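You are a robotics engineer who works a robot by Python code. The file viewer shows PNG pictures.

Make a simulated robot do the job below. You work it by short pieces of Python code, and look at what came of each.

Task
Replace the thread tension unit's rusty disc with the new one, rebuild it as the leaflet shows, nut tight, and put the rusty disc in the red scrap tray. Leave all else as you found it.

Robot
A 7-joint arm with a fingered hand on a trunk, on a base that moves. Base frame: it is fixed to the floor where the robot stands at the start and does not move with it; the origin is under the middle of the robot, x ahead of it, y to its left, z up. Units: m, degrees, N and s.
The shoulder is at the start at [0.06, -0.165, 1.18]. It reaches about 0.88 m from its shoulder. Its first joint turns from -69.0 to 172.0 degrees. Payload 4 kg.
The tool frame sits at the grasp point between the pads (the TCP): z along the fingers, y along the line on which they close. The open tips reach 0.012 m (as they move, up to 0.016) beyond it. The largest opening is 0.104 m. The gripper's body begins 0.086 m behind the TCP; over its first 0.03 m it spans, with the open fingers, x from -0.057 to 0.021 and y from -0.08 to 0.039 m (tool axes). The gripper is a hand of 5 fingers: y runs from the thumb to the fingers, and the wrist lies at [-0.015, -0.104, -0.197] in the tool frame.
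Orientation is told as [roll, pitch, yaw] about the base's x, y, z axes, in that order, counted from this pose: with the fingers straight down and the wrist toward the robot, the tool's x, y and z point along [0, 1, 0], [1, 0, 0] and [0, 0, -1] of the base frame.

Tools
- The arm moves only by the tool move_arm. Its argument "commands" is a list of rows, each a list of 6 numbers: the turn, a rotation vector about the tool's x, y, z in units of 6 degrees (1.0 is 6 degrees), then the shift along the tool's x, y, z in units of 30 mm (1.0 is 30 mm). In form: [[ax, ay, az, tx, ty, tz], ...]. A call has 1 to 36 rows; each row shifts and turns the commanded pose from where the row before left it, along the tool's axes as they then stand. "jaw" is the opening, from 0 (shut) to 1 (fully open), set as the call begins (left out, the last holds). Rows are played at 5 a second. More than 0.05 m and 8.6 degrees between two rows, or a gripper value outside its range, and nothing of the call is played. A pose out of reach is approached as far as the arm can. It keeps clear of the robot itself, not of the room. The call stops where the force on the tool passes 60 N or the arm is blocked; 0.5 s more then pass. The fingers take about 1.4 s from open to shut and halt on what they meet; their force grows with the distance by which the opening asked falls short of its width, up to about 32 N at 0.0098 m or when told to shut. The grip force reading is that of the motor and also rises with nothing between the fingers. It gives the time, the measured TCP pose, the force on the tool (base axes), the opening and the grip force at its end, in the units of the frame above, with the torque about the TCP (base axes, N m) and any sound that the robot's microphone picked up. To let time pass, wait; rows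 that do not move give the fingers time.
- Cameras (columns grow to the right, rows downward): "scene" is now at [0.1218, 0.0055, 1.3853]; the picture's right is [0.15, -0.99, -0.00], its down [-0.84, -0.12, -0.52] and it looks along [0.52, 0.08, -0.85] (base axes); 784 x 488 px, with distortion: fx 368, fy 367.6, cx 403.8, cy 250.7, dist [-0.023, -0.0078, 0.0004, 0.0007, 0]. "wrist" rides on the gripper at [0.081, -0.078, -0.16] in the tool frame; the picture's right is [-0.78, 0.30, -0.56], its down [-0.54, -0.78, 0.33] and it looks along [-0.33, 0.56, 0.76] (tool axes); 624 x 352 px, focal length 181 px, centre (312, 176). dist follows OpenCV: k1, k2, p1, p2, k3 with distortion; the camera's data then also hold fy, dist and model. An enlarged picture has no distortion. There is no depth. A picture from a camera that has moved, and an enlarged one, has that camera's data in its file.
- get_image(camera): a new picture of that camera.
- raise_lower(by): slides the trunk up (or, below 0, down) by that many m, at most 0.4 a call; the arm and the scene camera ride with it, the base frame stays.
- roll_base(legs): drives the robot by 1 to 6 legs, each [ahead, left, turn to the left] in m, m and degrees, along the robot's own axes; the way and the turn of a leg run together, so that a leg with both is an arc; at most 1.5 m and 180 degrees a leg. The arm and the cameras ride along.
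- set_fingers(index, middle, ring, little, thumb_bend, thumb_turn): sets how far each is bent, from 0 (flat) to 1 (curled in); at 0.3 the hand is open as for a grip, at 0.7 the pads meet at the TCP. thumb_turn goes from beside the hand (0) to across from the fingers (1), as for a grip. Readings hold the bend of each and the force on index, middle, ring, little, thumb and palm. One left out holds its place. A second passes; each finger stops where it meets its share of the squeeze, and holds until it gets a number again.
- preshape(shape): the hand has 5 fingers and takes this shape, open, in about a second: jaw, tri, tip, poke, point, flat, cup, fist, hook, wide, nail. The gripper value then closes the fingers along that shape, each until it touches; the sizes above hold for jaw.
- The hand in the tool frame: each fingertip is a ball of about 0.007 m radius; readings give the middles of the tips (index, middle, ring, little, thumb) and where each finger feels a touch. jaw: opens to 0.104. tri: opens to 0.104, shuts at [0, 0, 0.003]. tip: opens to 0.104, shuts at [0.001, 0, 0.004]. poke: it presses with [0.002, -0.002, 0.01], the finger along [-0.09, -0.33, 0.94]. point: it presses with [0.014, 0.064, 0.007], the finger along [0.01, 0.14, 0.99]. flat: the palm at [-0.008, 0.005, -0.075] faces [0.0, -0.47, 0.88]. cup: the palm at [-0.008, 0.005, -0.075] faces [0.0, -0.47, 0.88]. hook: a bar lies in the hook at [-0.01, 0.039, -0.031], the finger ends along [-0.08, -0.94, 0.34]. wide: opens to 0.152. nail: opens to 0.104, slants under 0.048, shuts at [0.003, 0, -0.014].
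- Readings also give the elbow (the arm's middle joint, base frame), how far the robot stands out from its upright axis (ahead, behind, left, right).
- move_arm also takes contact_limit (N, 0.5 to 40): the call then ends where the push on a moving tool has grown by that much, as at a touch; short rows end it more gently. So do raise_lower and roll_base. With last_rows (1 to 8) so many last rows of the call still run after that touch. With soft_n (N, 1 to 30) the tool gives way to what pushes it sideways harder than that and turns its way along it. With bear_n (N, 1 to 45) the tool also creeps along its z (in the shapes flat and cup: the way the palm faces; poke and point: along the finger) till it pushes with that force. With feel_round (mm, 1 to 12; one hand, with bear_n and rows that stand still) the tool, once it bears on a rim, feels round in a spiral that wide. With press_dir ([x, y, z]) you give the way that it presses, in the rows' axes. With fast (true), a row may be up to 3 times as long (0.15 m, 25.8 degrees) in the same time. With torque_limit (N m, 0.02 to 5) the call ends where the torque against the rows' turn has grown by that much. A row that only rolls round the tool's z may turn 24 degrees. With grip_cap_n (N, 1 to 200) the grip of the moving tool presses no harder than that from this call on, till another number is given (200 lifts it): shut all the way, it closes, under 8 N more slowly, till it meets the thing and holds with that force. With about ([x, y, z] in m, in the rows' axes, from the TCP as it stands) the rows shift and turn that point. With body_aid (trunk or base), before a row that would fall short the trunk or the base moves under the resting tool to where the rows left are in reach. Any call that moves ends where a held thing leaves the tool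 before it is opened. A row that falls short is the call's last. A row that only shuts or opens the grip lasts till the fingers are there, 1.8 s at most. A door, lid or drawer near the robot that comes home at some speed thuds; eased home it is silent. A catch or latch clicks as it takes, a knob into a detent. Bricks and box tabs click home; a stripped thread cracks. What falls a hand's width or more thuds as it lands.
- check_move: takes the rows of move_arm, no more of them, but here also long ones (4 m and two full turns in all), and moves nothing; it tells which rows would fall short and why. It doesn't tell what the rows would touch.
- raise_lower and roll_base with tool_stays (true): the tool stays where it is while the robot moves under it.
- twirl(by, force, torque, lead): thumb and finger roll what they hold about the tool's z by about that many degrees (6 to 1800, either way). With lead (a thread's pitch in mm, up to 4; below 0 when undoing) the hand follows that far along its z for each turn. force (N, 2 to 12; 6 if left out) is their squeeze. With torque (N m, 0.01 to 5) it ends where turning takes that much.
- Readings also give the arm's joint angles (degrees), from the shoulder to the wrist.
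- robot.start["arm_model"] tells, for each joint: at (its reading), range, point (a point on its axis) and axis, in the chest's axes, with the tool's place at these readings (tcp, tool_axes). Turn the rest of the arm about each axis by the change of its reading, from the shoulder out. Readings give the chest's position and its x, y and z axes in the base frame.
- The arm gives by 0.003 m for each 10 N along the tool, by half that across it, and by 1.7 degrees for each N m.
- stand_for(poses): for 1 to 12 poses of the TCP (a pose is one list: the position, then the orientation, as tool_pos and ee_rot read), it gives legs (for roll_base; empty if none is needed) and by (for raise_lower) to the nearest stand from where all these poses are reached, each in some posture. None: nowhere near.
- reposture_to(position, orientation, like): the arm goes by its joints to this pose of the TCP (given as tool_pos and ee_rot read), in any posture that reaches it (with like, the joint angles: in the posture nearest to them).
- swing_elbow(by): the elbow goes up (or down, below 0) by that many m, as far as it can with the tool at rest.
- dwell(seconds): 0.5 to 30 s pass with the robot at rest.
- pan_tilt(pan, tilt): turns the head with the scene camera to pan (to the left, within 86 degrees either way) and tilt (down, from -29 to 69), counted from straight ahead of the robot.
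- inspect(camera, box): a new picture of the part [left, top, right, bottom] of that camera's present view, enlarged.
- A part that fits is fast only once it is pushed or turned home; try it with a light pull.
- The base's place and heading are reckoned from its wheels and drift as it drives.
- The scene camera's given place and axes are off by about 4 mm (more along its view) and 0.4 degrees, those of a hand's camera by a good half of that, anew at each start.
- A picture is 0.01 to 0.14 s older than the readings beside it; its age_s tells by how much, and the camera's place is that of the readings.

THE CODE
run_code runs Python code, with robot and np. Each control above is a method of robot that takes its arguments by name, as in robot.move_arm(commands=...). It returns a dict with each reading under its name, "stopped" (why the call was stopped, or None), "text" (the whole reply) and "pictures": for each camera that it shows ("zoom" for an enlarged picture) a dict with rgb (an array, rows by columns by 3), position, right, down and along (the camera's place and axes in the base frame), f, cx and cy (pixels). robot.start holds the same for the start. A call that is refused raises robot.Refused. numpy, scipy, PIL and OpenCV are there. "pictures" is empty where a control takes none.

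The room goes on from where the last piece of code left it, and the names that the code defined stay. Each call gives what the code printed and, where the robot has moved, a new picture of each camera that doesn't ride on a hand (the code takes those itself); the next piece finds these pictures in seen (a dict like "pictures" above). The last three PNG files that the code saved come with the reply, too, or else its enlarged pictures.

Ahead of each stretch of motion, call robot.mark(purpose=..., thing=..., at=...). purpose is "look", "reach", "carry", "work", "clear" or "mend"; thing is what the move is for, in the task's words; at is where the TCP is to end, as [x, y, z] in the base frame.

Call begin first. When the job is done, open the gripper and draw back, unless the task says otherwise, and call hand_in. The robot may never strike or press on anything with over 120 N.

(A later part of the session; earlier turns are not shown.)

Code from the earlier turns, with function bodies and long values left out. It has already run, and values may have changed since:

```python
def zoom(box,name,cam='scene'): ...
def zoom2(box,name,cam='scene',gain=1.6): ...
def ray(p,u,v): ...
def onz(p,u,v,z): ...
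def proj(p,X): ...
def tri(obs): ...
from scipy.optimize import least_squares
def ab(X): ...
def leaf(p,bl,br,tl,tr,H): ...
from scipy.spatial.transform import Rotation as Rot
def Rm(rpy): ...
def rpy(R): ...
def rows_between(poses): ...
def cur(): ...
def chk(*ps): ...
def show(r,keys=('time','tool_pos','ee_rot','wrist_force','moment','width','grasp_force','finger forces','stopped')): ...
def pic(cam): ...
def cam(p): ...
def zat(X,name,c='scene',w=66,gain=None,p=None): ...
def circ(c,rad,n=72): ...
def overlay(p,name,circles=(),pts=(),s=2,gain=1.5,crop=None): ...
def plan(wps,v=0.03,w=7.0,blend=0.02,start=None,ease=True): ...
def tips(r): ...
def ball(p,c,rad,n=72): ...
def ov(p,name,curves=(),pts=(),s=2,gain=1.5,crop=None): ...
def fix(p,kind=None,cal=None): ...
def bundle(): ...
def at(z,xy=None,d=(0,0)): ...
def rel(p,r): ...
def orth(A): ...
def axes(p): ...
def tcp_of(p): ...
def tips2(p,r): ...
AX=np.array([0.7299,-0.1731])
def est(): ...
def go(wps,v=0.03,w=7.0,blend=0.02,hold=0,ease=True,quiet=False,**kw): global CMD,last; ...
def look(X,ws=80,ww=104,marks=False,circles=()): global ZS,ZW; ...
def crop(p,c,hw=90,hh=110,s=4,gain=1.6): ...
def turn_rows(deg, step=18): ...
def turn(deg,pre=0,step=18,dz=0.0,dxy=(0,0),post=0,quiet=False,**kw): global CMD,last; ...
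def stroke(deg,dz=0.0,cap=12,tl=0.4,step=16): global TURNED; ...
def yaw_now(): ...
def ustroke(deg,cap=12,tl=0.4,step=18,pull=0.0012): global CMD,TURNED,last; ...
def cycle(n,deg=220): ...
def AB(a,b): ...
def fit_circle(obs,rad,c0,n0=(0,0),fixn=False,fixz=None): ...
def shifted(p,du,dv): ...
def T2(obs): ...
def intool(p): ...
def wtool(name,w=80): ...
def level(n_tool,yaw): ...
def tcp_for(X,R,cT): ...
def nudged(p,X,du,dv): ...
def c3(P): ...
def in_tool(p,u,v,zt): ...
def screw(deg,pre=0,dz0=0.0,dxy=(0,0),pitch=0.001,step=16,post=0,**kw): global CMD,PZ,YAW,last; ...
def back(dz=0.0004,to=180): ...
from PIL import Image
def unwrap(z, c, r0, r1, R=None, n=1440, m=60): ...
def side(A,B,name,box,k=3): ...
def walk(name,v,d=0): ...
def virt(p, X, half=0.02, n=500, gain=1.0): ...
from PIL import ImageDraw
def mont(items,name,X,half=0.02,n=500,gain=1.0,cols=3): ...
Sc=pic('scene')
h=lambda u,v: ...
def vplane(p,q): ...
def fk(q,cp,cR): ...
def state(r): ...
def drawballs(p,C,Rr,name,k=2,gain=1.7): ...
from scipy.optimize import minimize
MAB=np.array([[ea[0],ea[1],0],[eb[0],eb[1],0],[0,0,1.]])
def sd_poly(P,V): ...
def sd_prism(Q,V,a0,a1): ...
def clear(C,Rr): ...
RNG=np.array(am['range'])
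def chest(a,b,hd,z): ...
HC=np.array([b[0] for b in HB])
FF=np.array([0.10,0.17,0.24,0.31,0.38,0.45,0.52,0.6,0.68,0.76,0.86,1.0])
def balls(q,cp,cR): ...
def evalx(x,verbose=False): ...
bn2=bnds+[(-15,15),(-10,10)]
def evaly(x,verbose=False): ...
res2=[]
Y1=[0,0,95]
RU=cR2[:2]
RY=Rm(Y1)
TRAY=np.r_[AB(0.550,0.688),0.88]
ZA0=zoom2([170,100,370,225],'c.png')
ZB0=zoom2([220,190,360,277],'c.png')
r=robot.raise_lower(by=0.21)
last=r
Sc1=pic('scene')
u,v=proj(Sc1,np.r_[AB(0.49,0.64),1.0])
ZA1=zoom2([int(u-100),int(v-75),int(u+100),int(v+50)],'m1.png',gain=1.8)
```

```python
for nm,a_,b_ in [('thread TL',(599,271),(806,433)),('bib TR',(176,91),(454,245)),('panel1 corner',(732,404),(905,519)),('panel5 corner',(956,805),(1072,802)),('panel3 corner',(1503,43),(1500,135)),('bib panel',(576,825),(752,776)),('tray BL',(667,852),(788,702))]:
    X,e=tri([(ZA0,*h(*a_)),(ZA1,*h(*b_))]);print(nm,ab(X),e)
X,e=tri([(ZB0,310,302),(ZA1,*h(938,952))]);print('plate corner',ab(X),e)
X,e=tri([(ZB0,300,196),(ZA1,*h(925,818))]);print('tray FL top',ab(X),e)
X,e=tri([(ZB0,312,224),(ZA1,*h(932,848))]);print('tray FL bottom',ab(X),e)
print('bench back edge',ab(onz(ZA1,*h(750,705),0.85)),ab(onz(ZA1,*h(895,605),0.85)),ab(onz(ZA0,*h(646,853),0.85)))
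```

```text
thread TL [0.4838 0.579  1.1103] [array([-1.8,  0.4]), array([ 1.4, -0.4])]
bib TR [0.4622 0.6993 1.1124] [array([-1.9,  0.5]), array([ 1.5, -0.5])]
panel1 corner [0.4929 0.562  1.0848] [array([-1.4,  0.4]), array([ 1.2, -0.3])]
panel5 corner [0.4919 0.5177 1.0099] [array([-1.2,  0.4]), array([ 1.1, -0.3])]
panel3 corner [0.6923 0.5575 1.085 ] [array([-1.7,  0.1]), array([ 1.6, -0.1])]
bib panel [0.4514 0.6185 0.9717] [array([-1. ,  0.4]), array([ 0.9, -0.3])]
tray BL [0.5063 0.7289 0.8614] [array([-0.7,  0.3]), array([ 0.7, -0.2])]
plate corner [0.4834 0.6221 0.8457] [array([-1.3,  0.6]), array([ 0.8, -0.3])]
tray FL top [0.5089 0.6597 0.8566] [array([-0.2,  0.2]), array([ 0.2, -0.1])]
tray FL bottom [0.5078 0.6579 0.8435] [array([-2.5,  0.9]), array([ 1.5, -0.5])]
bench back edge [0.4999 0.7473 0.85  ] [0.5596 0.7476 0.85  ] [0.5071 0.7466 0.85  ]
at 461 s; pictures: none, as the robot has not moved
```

```python
PT=[(0.425,0.85),(0.577,1.113),(0.583,1.110),(0.618,0.85)];PB=[(0.55,0.85),(0.697,1.114),(0.703,1.111),(0.745,0.85)];BW=0.747
def clear(C,Rr):
    Q=C@MAB.T
    return np.stack([sd_prism(Q,PT,0.482,0.90),sd_prism(Q,PB,0.03,0.464),BW-Q[:,1],0.935-Q[:,0]],1)-Rr[:,None]
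DZ=np.linspace(0,0.27,15);ZREL=0.887;DT=np.array([0.003,-0.001,-0.009])
def evalz(x,verbose=False):
    q=x[:7];cp_,cR_=chest(x[7]/100,x[8]/100,x[9],x[10]/100)
    C,Rr,t,R=balls(q,cp_,cR_)
    D=ab(t+R@DT)
    zt=1.385-x[10]/100
    sh=np.outer(DZ,[0,0,1.])+np.outer(np.maximum(0,DZ-zt)/(0.27-zt),np.r_[AB(x[11]/100,x[12]/100),0])
    cl=clear((C[None]+sh[:,None,:]).reshape(-1,3),np.tile(Rr,len(DZ))).reshape(len(DZ),len(Rr),4)
    sm=-0.003*np.log(np.exp(-cl/0.003).sum())
    low=(C[:,2]-Rr).min()
    tilt=np.degrees(np.arccos(-R[2,2]))
    pen=(max(0,abs(D[0]-0.544)-0.007)*300)**2+(max(0,abs(D[1]-0.685)-0.005)*300)**2+((D[2]-ZREL)*300)**2+(max(0,0.872-low)*300)**2
    pen+=(np.maximum(0,np.maximum(RNG[:,0]+24-q,q-RNG[:,1]+24))**2).sum()*0.01+max(0,45-q[3])**2*0.01+max(0,tilt-30)**2*0.01
    pen+=0.00003*(x[9]-27.5)**2+0.0005*(x[7]-20.5)**2+0.002*(x[10]-128)**2+0.003*(x[11]**2+x[12]**2)
    if verbose:
        i=np.unravel_index(np.argmin(cl),cl.shape)
        print('q',np.round(q),'base',np.round(x[7:],1),'disc',np.round(D,3),'rpy',np.round(rpy(R),1),'tilt',round(tilt),'min',np.round(cl.min((0,1)),3),[int(k) for k in i],'cost',round(-sm*100+pen,2))
        print('   per ball',np.round(cl.min((0,2))*1000).astype(int))
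    return -sm*100+pen
s=minimize(evalz,np.r_[res2[0][1][:11],2,-1],method='SLSQP',bounds=bn2,options=dict(maxiter=300));XF=s.x;evalz(XF,True)
cpF,cRF=chest(XF[7]/100,XF[8]/100,XF[9],XF[10]/100);ptsF,_,tF,RF=fk(XF[:7],cpF,cRF)
print('tcp',ab(tF),'wrist',ab(ptsF[5]),'elbow',ab(ptsF[3]),'shoulder',ab(ptsF[1]))
def ik(t,R,cp_,cR_,q0,ez=None):
    def res(q):
        pts,_,t_,R_=fk(q,cp_,cR_)
        o=[(t_-t)*1000,Rot.from_matrix(R_@R.T).as_rotvec()*300,(q-q0)*0.01]
        if ez is not None: o.append([(pts[3][2]-ez)*100])
        return np.concatenate(o)
    s=least_squares(res,np.clip(q0,RNG[:,0]+1,RNG[:,1]-1),bounds=(RNG[:,0],RNG[:,1]));return s.x,np.linalg.norm(s.fun[:6])
q,cp,cR=state(last)
STG=np.r_[AB(0.52,0.47),1.17]
t0,R0_=est()
qq=q.copy()
for nm,P_,R_ in [('mid',np.r_[AB(0.45,0.38),1.14],Rm([-5,10,125])),('stage',STG,Rm([-10,20,160])),('stage2',STG,RF)]:
    qq,e=ik(P_,R_,cp,cR,qq);C,Rr,_,_=balls(qq,cp,cR);print(nm,np.round(qq),round(e,1),np.round(clear(C,Rr).min(0),3))
```

```text
q [  79.   63. -120.   47.  140.  -62. -147.] base [ 30.9  -0.   76.2 129.8   0.7  -1.6] disc [0.551 0.69  0.887] rpy [ -14.7   20.2 -177.8] tilt 25 min [0.012 0.019 0.016 0.248] [0, 8, 0] cost -0.37
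   per ball [ 52  38  35  23  13  27  29  34  12  38  28  21  54  35  15  30  19  32
  36  43  30  30  27  25  12  39  55  20  16  46  30  18  14  17  29  43
  61  83 105 131 161 226 293 355]
tcp [0.5487 0.6952 0.8793] wrist [0.5958 0.691  1.0979] elbow [0.6083 0.4134 1.2579] shoulder [0.4271 0.128  1.2984]
mid [ 84.  53. -87. 112. 100. -66. -43.] 0.0 [0.166 0.262 0.307 0.177]
stage [ 88.  41. -85.  86. 105. -85. -92.] 0.0 [0.122 0.222 0.239 0.207]
stage2 [  86.   41.  -83.   85.  108.  -90. -118.] 0.0 [0.116 0.23  0.237 0.207]
at 461 s; pictures: none, as the robot has not moved
```

```python
qq2=qq.copy()
for s_ in np.linspace(0,1,5):
    cp_,cR_=chest(0.205+s_*0.104,-0.01+0.01*s_,27.5+48.7*s_,1.379)
    qq2,e=ik(STG,RF,cp_,cR_,qq2);print(np.round(qq2),round(e,1))
CMD=(t0,R0_)
wps=[(np.r_[AB(0.45,0.385),1.145],Rm([-6,10,138])),(STG,RF)]
print(robot.check_move(commands=rows_between(plan(wps,0.022,6.5,0.04)))['text'])
r=go(wps,v=0.022,w=6.5,blend=0.04)
print(r['joint angles'],r['elbow'],r['chest position'],r.get('touch'))
Wh=zat(np.array(r['tool_pos'])+[0,0,0.009],'m2.png',c='wrist',w=90)
```

```text
[  86.   41.  -83.   85.  108.  -89. -118.] 0.0
[  85.   58.  -82.   96.  108.  -87. -112.] 0.0
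[  84.   75.  -82.  106.  109.  -84. -107.] 0.0
[  84.   91.  -83.  114.  110.  -81. -104.] 0.0
[  84.  108.  -84.  120.  110.  -79. -103.] 0.0
every row is in reach
fingertips at the last pose, as now bent (base frame): [[0.678, -0.003, 1.178], [0.682, -0.002, 1.227], [0.68, 0.011, 1.238], [0.677, 0.021, 1.246], [0.714, -0.001, 1.192]]
time: 464.9; tool_pos: [0.6991, 0.0038, 1.1727]; ee_rot: [-14.9, 20.4, -177.7]; wrist_force: [-0.3, 0.5, 0.0]; moment: [0.0, -0.03, 0.03]; width: 0.0224; grasp_force: 4.5; finger forces: [8.1, 0.1, 0.1, 0.0, 7.6, 0.0]; stopped: None
   cam tcp [0.6981 0.0038 1.172 ]
[90.0, 41.6, -88.8, 86.3, 110.1, -85.9, -117.8] [0.6082, -0.3293, 1.3837] [0.1494, -0.1475, 1.3853] [[0.0021, 0.0127, -0.0092], None, None, None, [0.004, -0.0143, -0.0079]]
at 465 s; pictures: scene, m2.png
```

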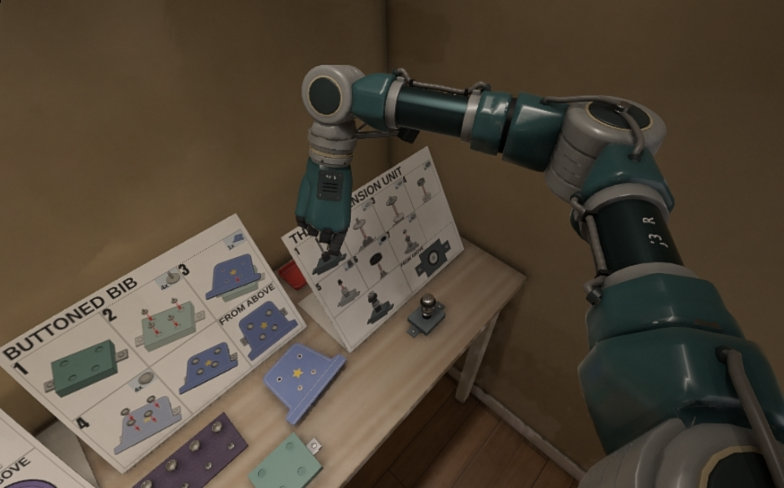

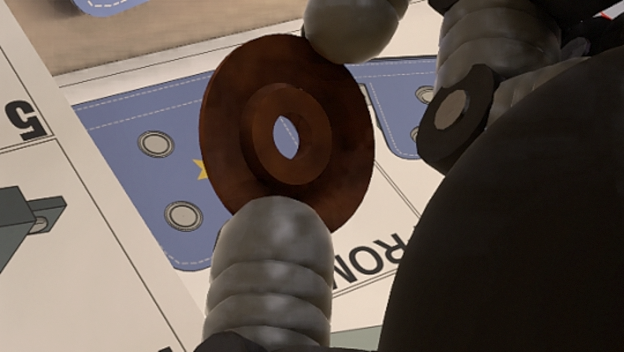

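```python
Su=zat(np.array([AX[0],AX[1],0.905]),'m1.png',w=66,gain=2.0)
Wpre=pic('wrist')
r=robot.roll_base(legs=[[0.003,-0.1076,48.7]],tool_stays=True);last=r;print(r['text']);CMD=None
Wh=zat(np.array(r['tool_pos'])+[0,0,0.009],'m2.png',c='wrist',w=90)
print(ab(np.r_[r['robot x, y, heading'][:2],0]))
```

```text
time: 472.3
tool_pos: [0.7062, -0.0067, 1.1716]
ee_rot: [-15.0, 20.3, -178.7]
wrist_force: [-0.2, -0.8, -0.7]
moment: [-0.01, 0.02, 0.01]
width: 0.022
grasp_force: 4.9
shape: nail
bend: [0.72, 0.99, 1.0, 1.0, 0.5, 1.0]
finger forces: [7.2, 0.0, 0.1, 0.1, 7.2, 0.0]
fingertips: [[0.0027, 0.0178, -0.014], [-0.009, -0.0031, -0.0572], [-0.0248, -0.0051, -0.0636], [-0.0363, -0.0062, -0.069], [0.0019, -0.0208, -0.0147]]
touch: [[0.0007, 0.013, -0.0083], -, -, -, [0.0039, -0.0156, -0.0081]]
joint angles: [84.7, 107.7, -83.3, 120.9, 110.2, -79.7, -101.9]
elbow: [0.7036, -0.3624, 1.3885]
trunk travel left (down, up): [-0.873, 0.037]
robot x, y, heading: [0.2314, -0.2095, 75.2]
stands out: [0.351, 0.24, 0.24, 0.56]
chest position: [0.2348, -0.2099, 1.3772]
chest axes: [[0.2601, 0.9656, -0.0005], [-0.9656, 0.2601, 0.0041], [0.0041, -0.0006, 1.0]]
head pan, tilt: [-27.1, 48.1]
[ 0.3121 -0.0017  0.    ]
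at 472 s; pictures: scene, m1.png, m2.png
```

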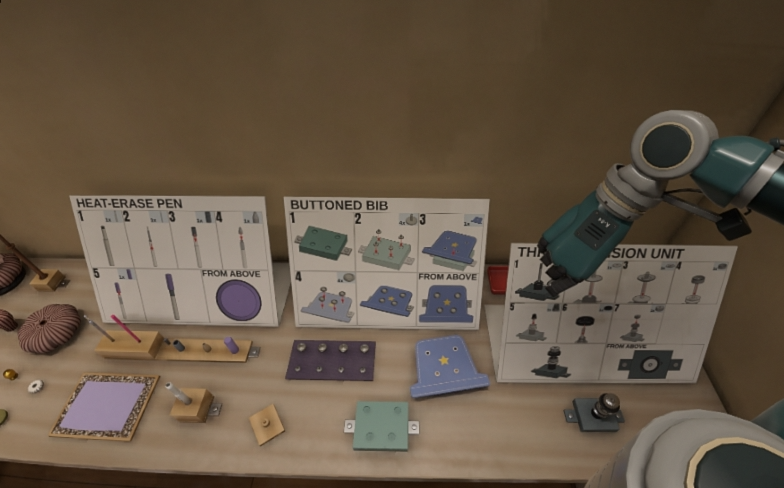

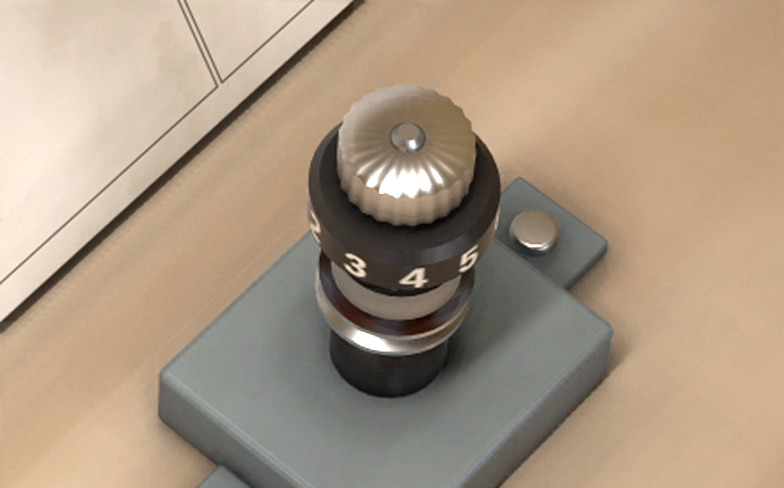

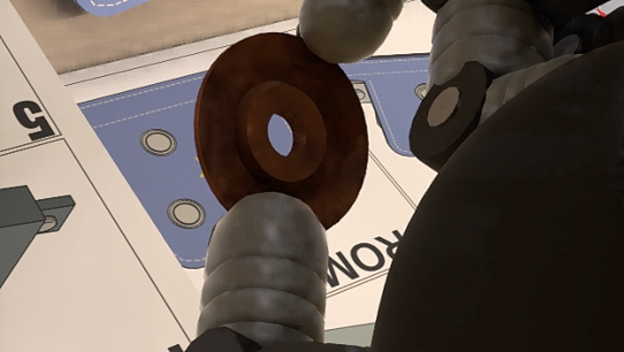

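```python
ZC=zoom2([420,180,620,305],'c.png');ZD=zoom2([440,290,640,415],'c.png')
Image.fromarray(np.clip(np.array(ZC['rgb'])*1.8,0,255).astype(np.uint8)).resize((1568,976),Image.LANCZOS).save('m1.png')
Image.fromarray(np.clip(np.array(ZD['rgb'])*1.8,0,255).astype(np.uint8)).resize((1568,976),Image.LANCZOS).save('m2.png')
Wnow=pic('wrist')
Image.fromarray(np.array(Wnow['rgb'])).resize((1248,704),Image.LANCZOS).save('m3.png')
```

```text
at 472 s; pictures: m1.png, m2.png, m3.png
```

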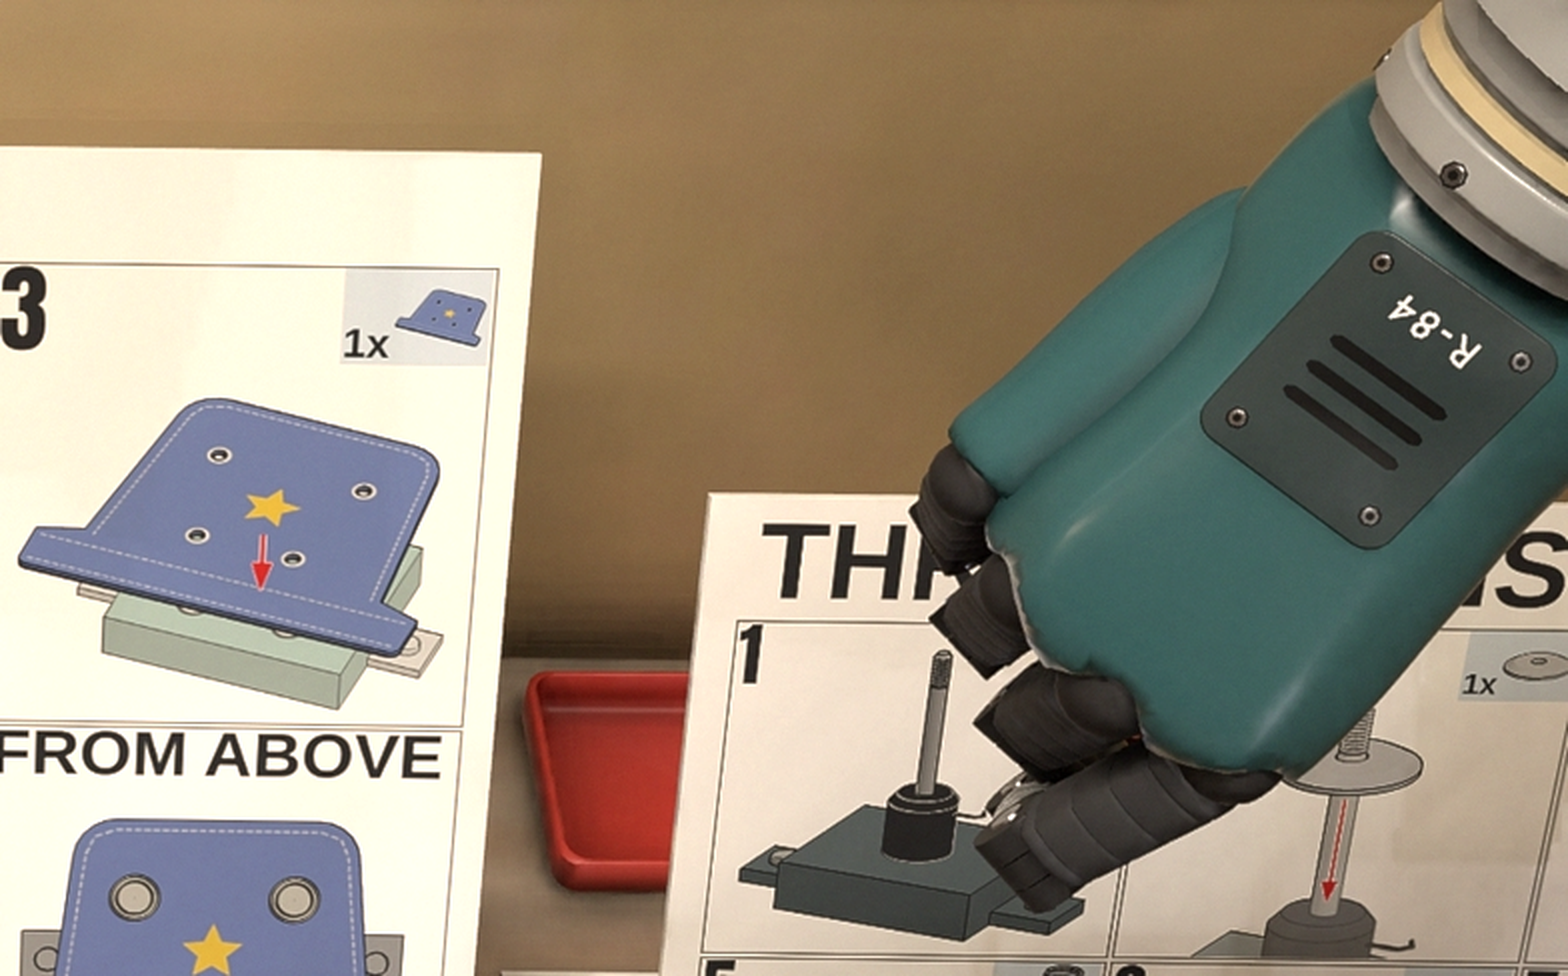

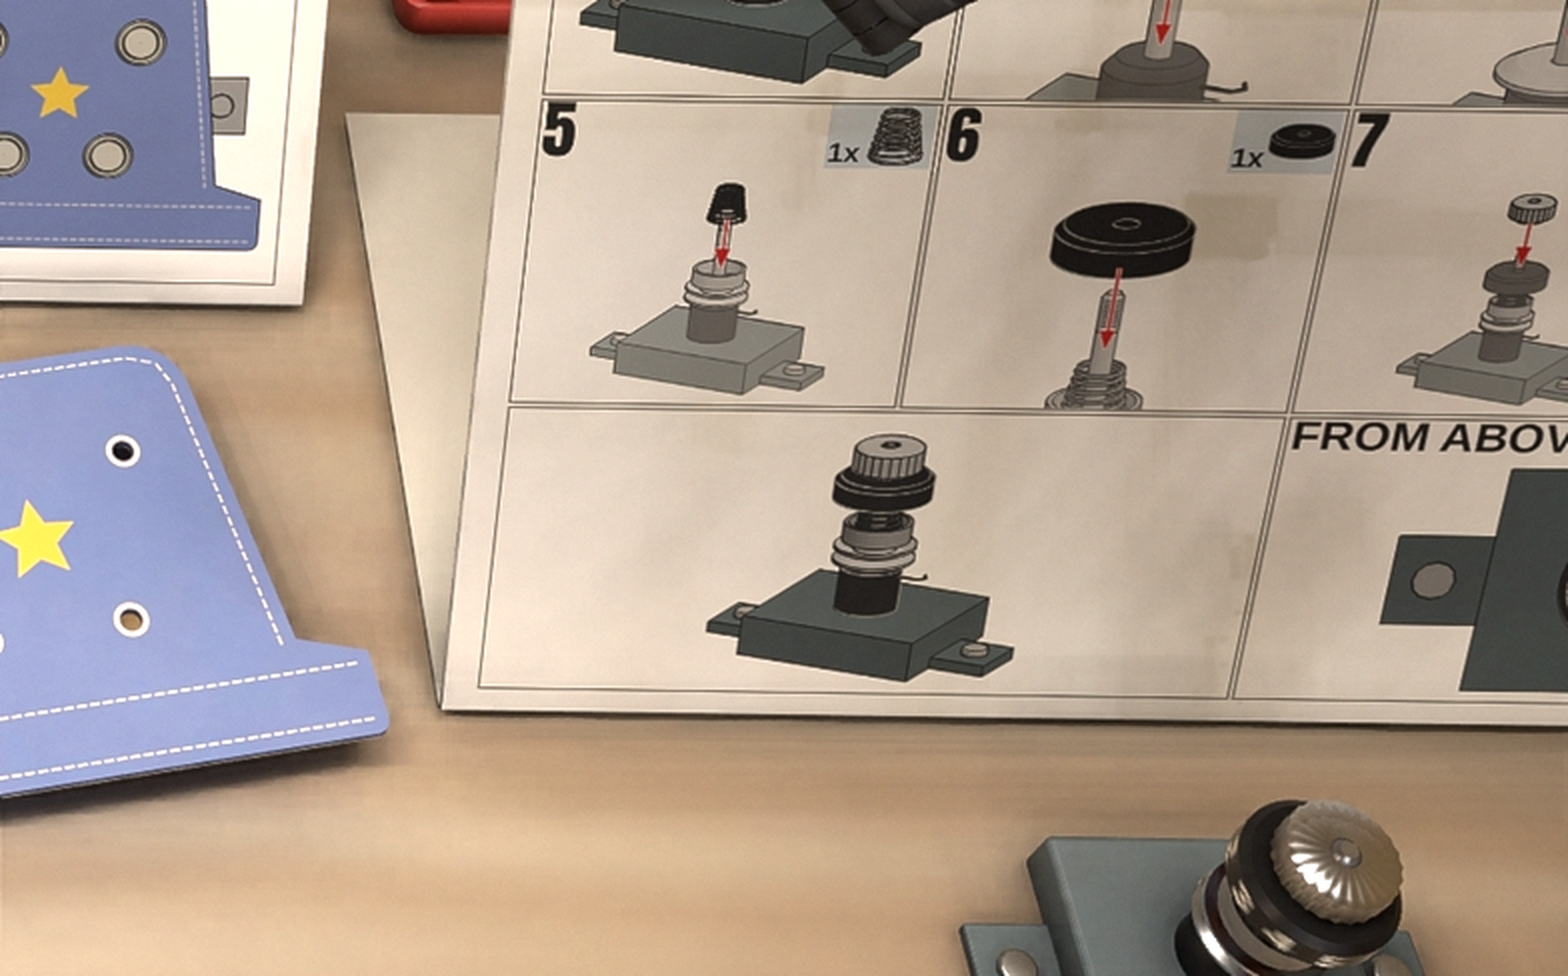

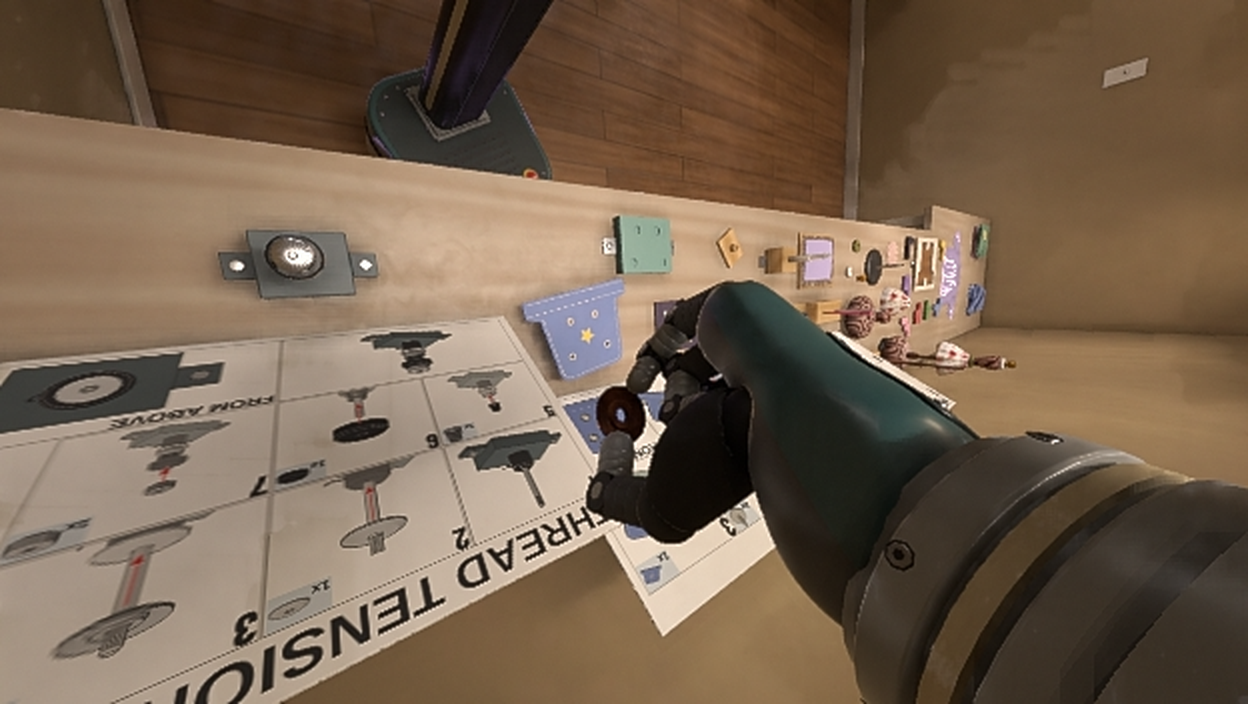

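```python
F0,F1,FB=fix(ZA0),fix(ZA1),fix(ZB0)
LM={}
for nm,a_,b_ in [('tTL',(599,271),(806,433)),('bTR',(176,91),(454,245)),('p1',(732,404),(905,519)),('p5',(956,805),(1072,802)),('p3',(1503,43),(1500,135)),('bp',(576,825),(752,776))]:
    LM[nm],e=tri([(F0,*h(*a_)),(F1,*h(*b_))]);print(nm,ab(LM[nm]))
LM['plate']=onz(F1,*h(938,952),0.852);LM['bBR']=onz(FB,369,441,0.852);LM['tip']=np.array([AX[0],AX[1],0.9419]);LM['tBL']=onz(fix(Sc),*h(677,603),0.852)
for k in ('plate','bBR','tBL'): print(k,ab(LM[k]))
FC,FD,FW=fix(ZC),fix(ZD),fix(Wnow)
OBS=[('tTL',FC,(708,492)),('bTR',FC,(542,153)),('p1',FC,(736,621)),('p5',FC,(701,956)),('bp',FC,(463,728)),('plate',FD,(345,114)),('bBR',FD,(302,305)),('tBL',FD,(441,711)),('tip',FD,(1347,852))]
def T_(X,x): 
    c=np.r_[AB(0.55,0.6),0];return Rot.from_euler('z',x[2],degrees=True).as_matrix()@(X-c)+c+[x[0],x[1],0]
def rs_(x): return np.concatenate([np.array(proj(p,T_(LM[k],x)))-h(*uv) for k,p,uv in OBS])
s=least_squares(rs_,[0.007,-0.01,-1.0],x_scale=[.01,.01,1]);XT=s.x;print(XT,np.round(s.fun,1))
OW=[('bTR',(663,636)),('tBL',(503,317)),('tip',(294,255))]
for k,uv in OW: print(k,'wrist residual px',np.round(np.array(proj(FW,T_(LM[k],XT)))-h(*uv),1))
print('tool-stays drift',np.array(last['tool_pos'])-T_(np.array([0.6986,0.0038,1.1723]),XT))
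# tray in the new picture
for nm,uv,z_ in [('BL',(527,677),0.865),('FL',(558,862),0.865),('FLb',(566,892),0.850),('edge',(520,658),0.85)]:
    P=onz(FC,*h(*uv),z_);Pold=least_squares(lambda X:T_(X,XT)-P,P).x;print(nm,ab(Pold))
```

```text
tTL [0.4812 0.5789 1.1109]
bTR [0.4592 0.699  1.1129]
p1 [0.4905 0.5619 1.0854]
p5 [0.49   0.5176 1.0105]
p3 [0.6903 0.5585 1.0861]
bp [0.4492 0.618  0.9722]
plate [0.4801 0.6176 0.852 ]
bBR [0.4558 0.5467 0.852 ]
tBL [0.4825 0.4293 0.852 ]
[ 0.0047 -0.0058 -0.7516] [ 0.2  0.6 -0.1 -0.2  0.8 -0.8  0.1 -0.8 -1.3  0.7  0.  -0.6 -3.2  3.8
  3.4 -5.3 -0.3  2.5]
bTR wrist residual px [-1.7  2.1]
tBL wrist residual px [-1.3  2.5]
tip wrist residual px [0.8 0.4]
tool-stays drift [ 0.0039 -0.0061 -0.0007]
BL [0.501  0.7257 0.865 ]
FL [0.5002 0.6502 0.865 ]
FLb [0.5052 0.6494 0.85  ]
edge [0.5041 0.7464 0.85  ]
at 472 s; pictures: none, as the robot has not moved
```

```python
RZ=Rot.from_euler('z',XT[2],degrees=True).as_matrix();CC=np.r_[AB(0.55,0.6),0];DD=np.array([XT[0],XT[1],0])
def ab2(X): return ((np.asarray(X)-CC-DD)@RZ+CC)@MAB.T
def W_(a,b,z): return T_(np.r_[AB(a,b),z],XT)
PT=[(0.426,0.85),(0.577,1.113),(0.582,1.110),(0.618,0.85)];PB=[(0.546,0.85),(0.697,1.115),(0.702,1.112),(0.745,0.85)]
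def clear(C,Rr):
    Q=ab2(C)
    return np.stack([sd_prism(Q,PT,0.480,0.90),sd_prism(Q,PB,0.03,0.461),BW-Q[:,1],0.935-Q[:,0]],1)-Rr[:,None]
q,cp,cR=state(last)
def evalw(x,verbose=False):
    q_=x[:7];cp_=np.r_[cp[:2],x[7]/100]
    C,Rr,t,R=balls(q_,cp_,cR)
    D=ab2(t+R@DT)
    zt=1.38-x[7]/100
    sh=np.outer(DZ,[0,0,1.])+np.outer(np.maximum(0,DZ-zt)/(0.27-zt),np.r_[AB(x[8]/100,x[9]/100),0])
    cl=clear((C[None]+sh[:,None,:]).reshape(-1,3),np.tile(Rr,len(DZ))).reshape(len(DZ),len(Rr),4)
    sm=-0.003*np.log(np.exp(-cl/0.003).sum())
    low=(C[:,2]-Rr).min()
    pen=(max(0,abs(D[0]-0.543)-0.007)*300)**2+(max(0,abs(D[1]-0.688)-0.003)*300)**2+((D[2]-ZREL)*300)**2+(max(0,0.872-low)*300)**2
    pen+=(np.maximum(0,np.maximum(RNG[:,0]+22-q_,q_-RNG[:,1]+22))**2).sum()*0.01+max(0,40-q_[3])**2*0.01
    pen+=0.002*(x[7]-128)**2+0.003*(x[8]**2+x[9]**2)
    if verbose:
        print('q',np.round(q_),'z,da,db',np.round(x[7:],1),'disc',np.round(D,3),'rpy',np.round(rpy(R),1),'min',np.round(cl.min((0,1)),3),'low',round(low,3))
        print('   per ball',np.round(cl.min((0,2))*1000).astype(int))
    return -sm*100+pen
s=minimize(evalw,np.r_[XF[:7],XF[10:]],method='SLSQP',bounds=[tuple(r_) for r_ in RNG]+[(120,136),(-10,10),(-10,10)],options=dict(maxiter=300));XW=s.x;evalw(XW,True)
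cpF=np.r_[cp[:2],XW[7]/100];ptsF,_,tF,RF2=fk(XW[:7],cpF,cR)
ZTR=1.38-XW[7]/100
ENT=tF+[0,0,0.28]+np.r_[AB(XW[8]/100,XW[9]/100),0];MID=tF+[0,0,ZTR]
print('final',tF,'mid',MID,'entry',ENT,'elbow at mid',ptsF[3]+[0,0,ZTR])
qq=q.copy()
for P_ in (ENT,(ENT+MID)/2,MID):
    qq,e=ik(P_,RF2,cp,cR,qq);C,Rr,_,_=balls(qq,cp,cR);print(np.round(qq),round(e,1),np.round(clear(C,Rr).min(0),3),np.round(fk(qq,cp,cR)[0][3],3))
CMD=est()
print(robot.check_move(commands=rows_between(plan([(ENT+[0,0,0.005],RF2),(MID,RF2)],0.02,6,0.02)))['text'])
```

```text
q [  79.   60. -122.   45.  142.  -62. -148.] z,da,db [130.3   0.6  -1.7] disc [0.55  0.691 0.887] rpy [ -15.1   20.4 -178.7] min [0.013 0.021 0.017 0.249] low 0.872
   per ball [ 53  37  36  22  14  26  29  33  13  40  30  23  53  35  16  31  21  33
  38  42  30  30  27  25  13  40  56  20  17  47  30  19  15  18  29  43
  62  84 106 132 161 228 296 360]
final [0.8781 0.1467 0.8794] mid [0.8781 0.1467 0.9563] entry [0.8711 0.1299 1.1594] elbow at mid [ 0.7289 -0.1001  1.3359]
[  85.   76.  -84.   66.  109.  -88. -124.] 0.0 [0.067 0.087 0.031 0.202] [ 0.746 -0.186  1.371]
[  74.   72.  -87.   60.  113.  -76. -131.] 0.0 [0.029 0.028 0.025 0.218] [ 0.743 -0.166  1.345]
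[  63.   63.  -86.   46.  119.  -68. -141.] 0.0 [0.023 0.021 0.018 0.255] [ 0.729 -0.123  1.299]
every row is in reach
fingertips at the last pose, as now bent (base frame): [[0.856, 0.141, 0.964], [0.86, 0.14, 1.013], [0.858, 0.154, 1.023], [0.856, 0.164, 1.031], [0.892, 0.142, 0.977]]
at 472 s; pictures: scene
```

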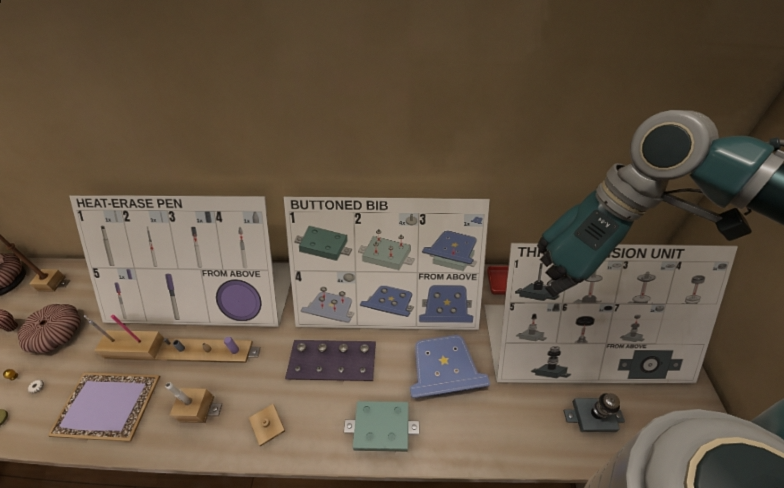

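```python
TRAY=tF
robot.mark(purpose='carry',thing='rusty disc',at=[float(x) for x in tF])
r=go([(ENT+[-0.01,-0.01,0.012],RF2),(ENT+[0,0,-0.005],RF2)],v=0.022,blend=0.02)
print(r['joint angles'],r['elbow'],r['chest position'],r.get('touch'))
We=pic('wrist')
def drawmodel(p,name,k=2,gain=1.0):
    im=Image.fromarray(np.clip(np.array(p['rgb'])*gain,0,255).astype(np.uint8));im=im.resize((im.width*k,im.height*k),Image.LANCZOS);dr=ImageDraw.Draw(im)
    segs=[((0.481,0.579,1.111),(0.89,0.572,1.112)),((0.481,0.579,1.111),(0.482,0.429,0.852)),((0.459,0.699,1.113),(0.456,0.547,0.852)),((0.459,0.699,1.113),(0.04,0.705,1.113)),((0.3,0.747,0.85),(0.93,0.745,0.85)),((0.480,0.618,0.852),(0.89,0.612,0.852))]
    tr=[(0.501,0.650,0.865),(0.583,0.650,0.865),(0.583,0.726,0.865),(0.501,0.726,0.865)];segs+=[(tr[i],tr[(i+1)%4]) for i in range(4)]
    for a_,b_ in segs:
        for s_ in np.arange(0,1,0.05):
            P=[W_(*(np.array(a_)+(np.array(b_)-a_)*u)) for u in (s_,s_+0.025)]
            if min((x-p['position'])@p['along'] for x in P)>0.02: dr.line([tuple((np.array(proj(p,x))+0.5)*k) for x in P],fill=(0,255,0))
    im.save(name)
drawmodel(fix(We),'m1.png',gain=1.3)
Wt=zat(W_(0.545,0.688,0.86),'c.png',c='wrist',w=180,gain=1.4);drawmodel(fix(Wt),'m2.png',gain=1.5)
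Ze=zoom2([440,130,680,280],'c.png');drawmodel(fix(Ze),'m3.png',gain=1.7)
```

```text
time: 475.2; tool_pos: [0.8699, 0.1306, 1.1541]; ee_rot: [-15.1, 20.3, -178.7]; wrist_force: [0.3, 0.3, 0.2]; moment: [0.02, -0.03, -0.02]; width: 0.022; grasp_force: 5.1; finger forces: [7.6, 0.1, 0.0, 0.1, 8.6, 0.0]; stopped: None
   cam tcp [0.8703 0.1301 1.1548]
[81.6, 77.4, -79.3, 68.4, 108.1, -88.0, -123.1] [0.7479, -0.1891, 1.3693] [0.2365, -0.2094, 1.3787] [[0.0011, 0.0127, -0.0083], None, None, None, [0.0033, -0.0152, -0.0079]]
at 475 s; pictures: scene, m2.png, c.png, m3.png
```

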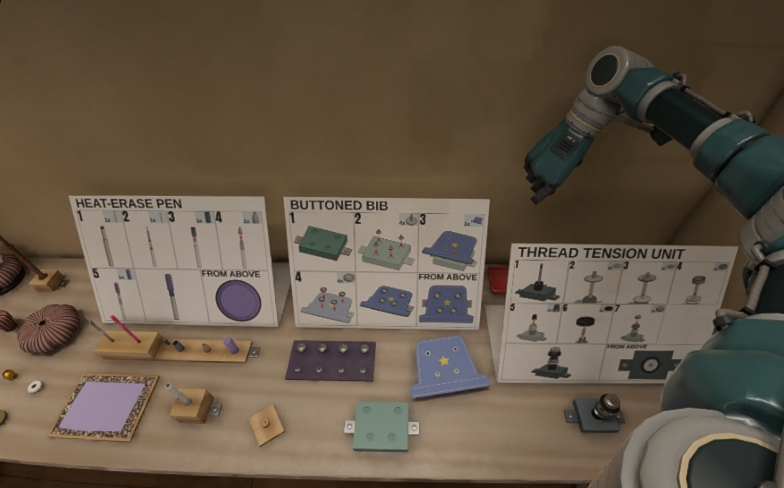

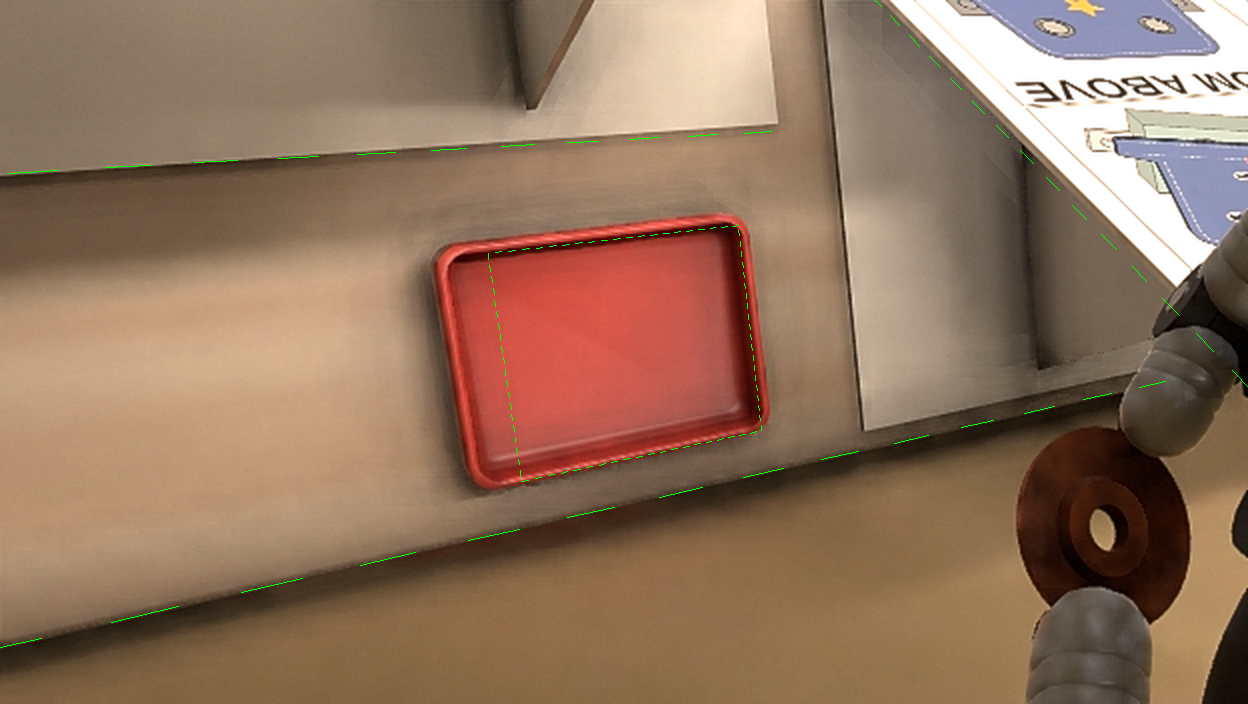

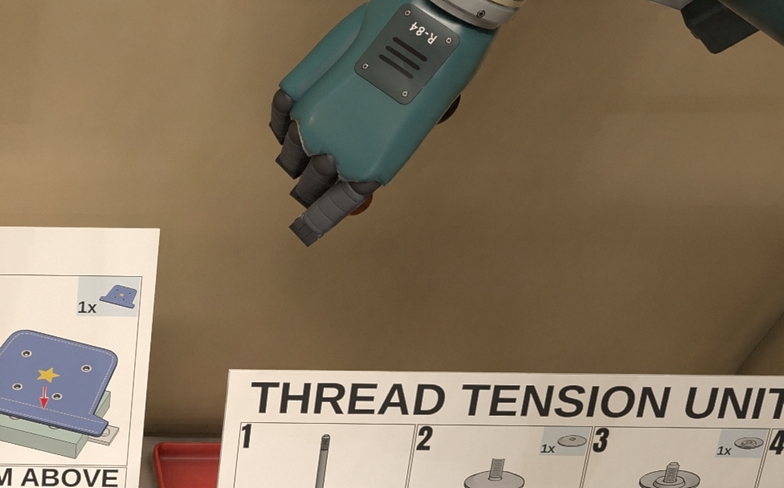

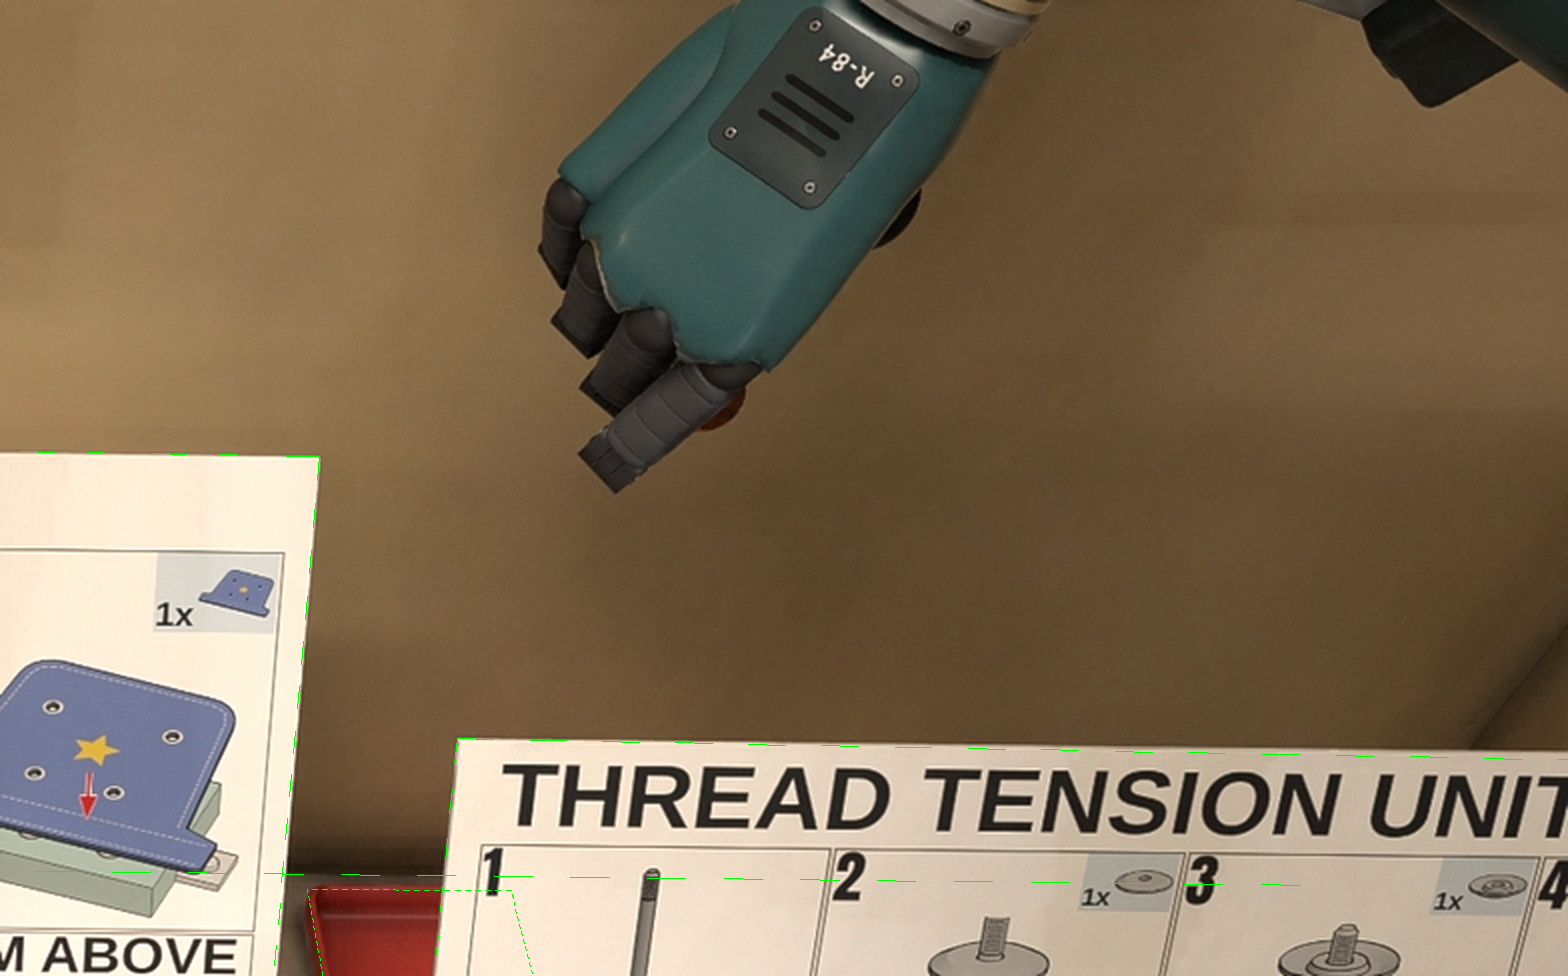

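```python
r=go([(MID+[0,0,0.06]+np.r_[AB(0.002,-0.005),0],RF2),(MID,RF2)],v=0.014,blend=0.02)
print(r['joint angles'],r['elbow'],r['chest position'],r.get('touch'))
def report(r,dz=0.0):
    q,cp,cR=state(r);C,Rr,t,R=balls(q,cp,cR);C=C+(np.array(r['tool_pos'])-t)*np.r_[np.ones(len(HC)+2),1-FF,0,0,0][:,None]+[0,0,dz]
    cl=clear(C,Rr);print('dz',dz,'min',np.round(cl.min(0),3),'forearm',np.round(cl[len(HC):len(HC)+10].min(1)*1000).astype(int),'disc',np.round(ab2(np.array(r['tool_pos'])+R@DT+[0,0,dz]),3))
    return C,Rr
C,Rr=report(r);report(r,-0.04);report(r,-ZTR)
Wt=zat(W_(0.55,0.688,0.89),'c.png',c='wrist',w=260,gain=1.4);drawmodel(fix(Wt),'m2.png',gain=1.5)
Ze=zoom2([440,150,680,300],'c.png');drawballs(fix(Ze),C,Rr,'m3.png')
```

```text
time: 479.5; tool_pos: [0.879, 0.1468, 0.9577]; ee_rot: [-15.1, 20.3, -178.7]; wrist_force: [-0.2, -1.0, -0.4]; moment: [-0.04, -0.02, 0.0]; width: 0.022; grasp_force: 4.3; finger forces: [7.7, 0.0, 0.0, 0.0, 8.6, 0.0]; stopped: None
   cam tcp [0.8772 0.1469 0.9575]
[62.6, 64.3, -85.9, 48.8, 117.8, -67.5, -139.6] [0.7311, -0.1296, 1.3034] [0.2366, -0.2086, 1.3795] [[0.0007, 0.0131, -0.0084], None, None, None, [0.0035, -0.0143, -0.0079]]
dz 0.0 min [0.023 0.021 0.018 0.249] forearm [ 18  19  52  72  72  76  83  93 104 119] disc [0.551 0.692 0.965]
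dz -0.04 min [0.018 0.021 0.018 0.249] forearm [18 19 52 42 37 37 43 54 67 84] disc [0.551 0.692 0.925]
dz -0.07689965171037683 min [0.004 0.021 0.018 0.249] forearm [18 19 44 26 11  4  6 19 35 55] disc [0.551 0.692 0.889]
at 479 s; pictures: scene, m2.png, c.png, m3.png
```

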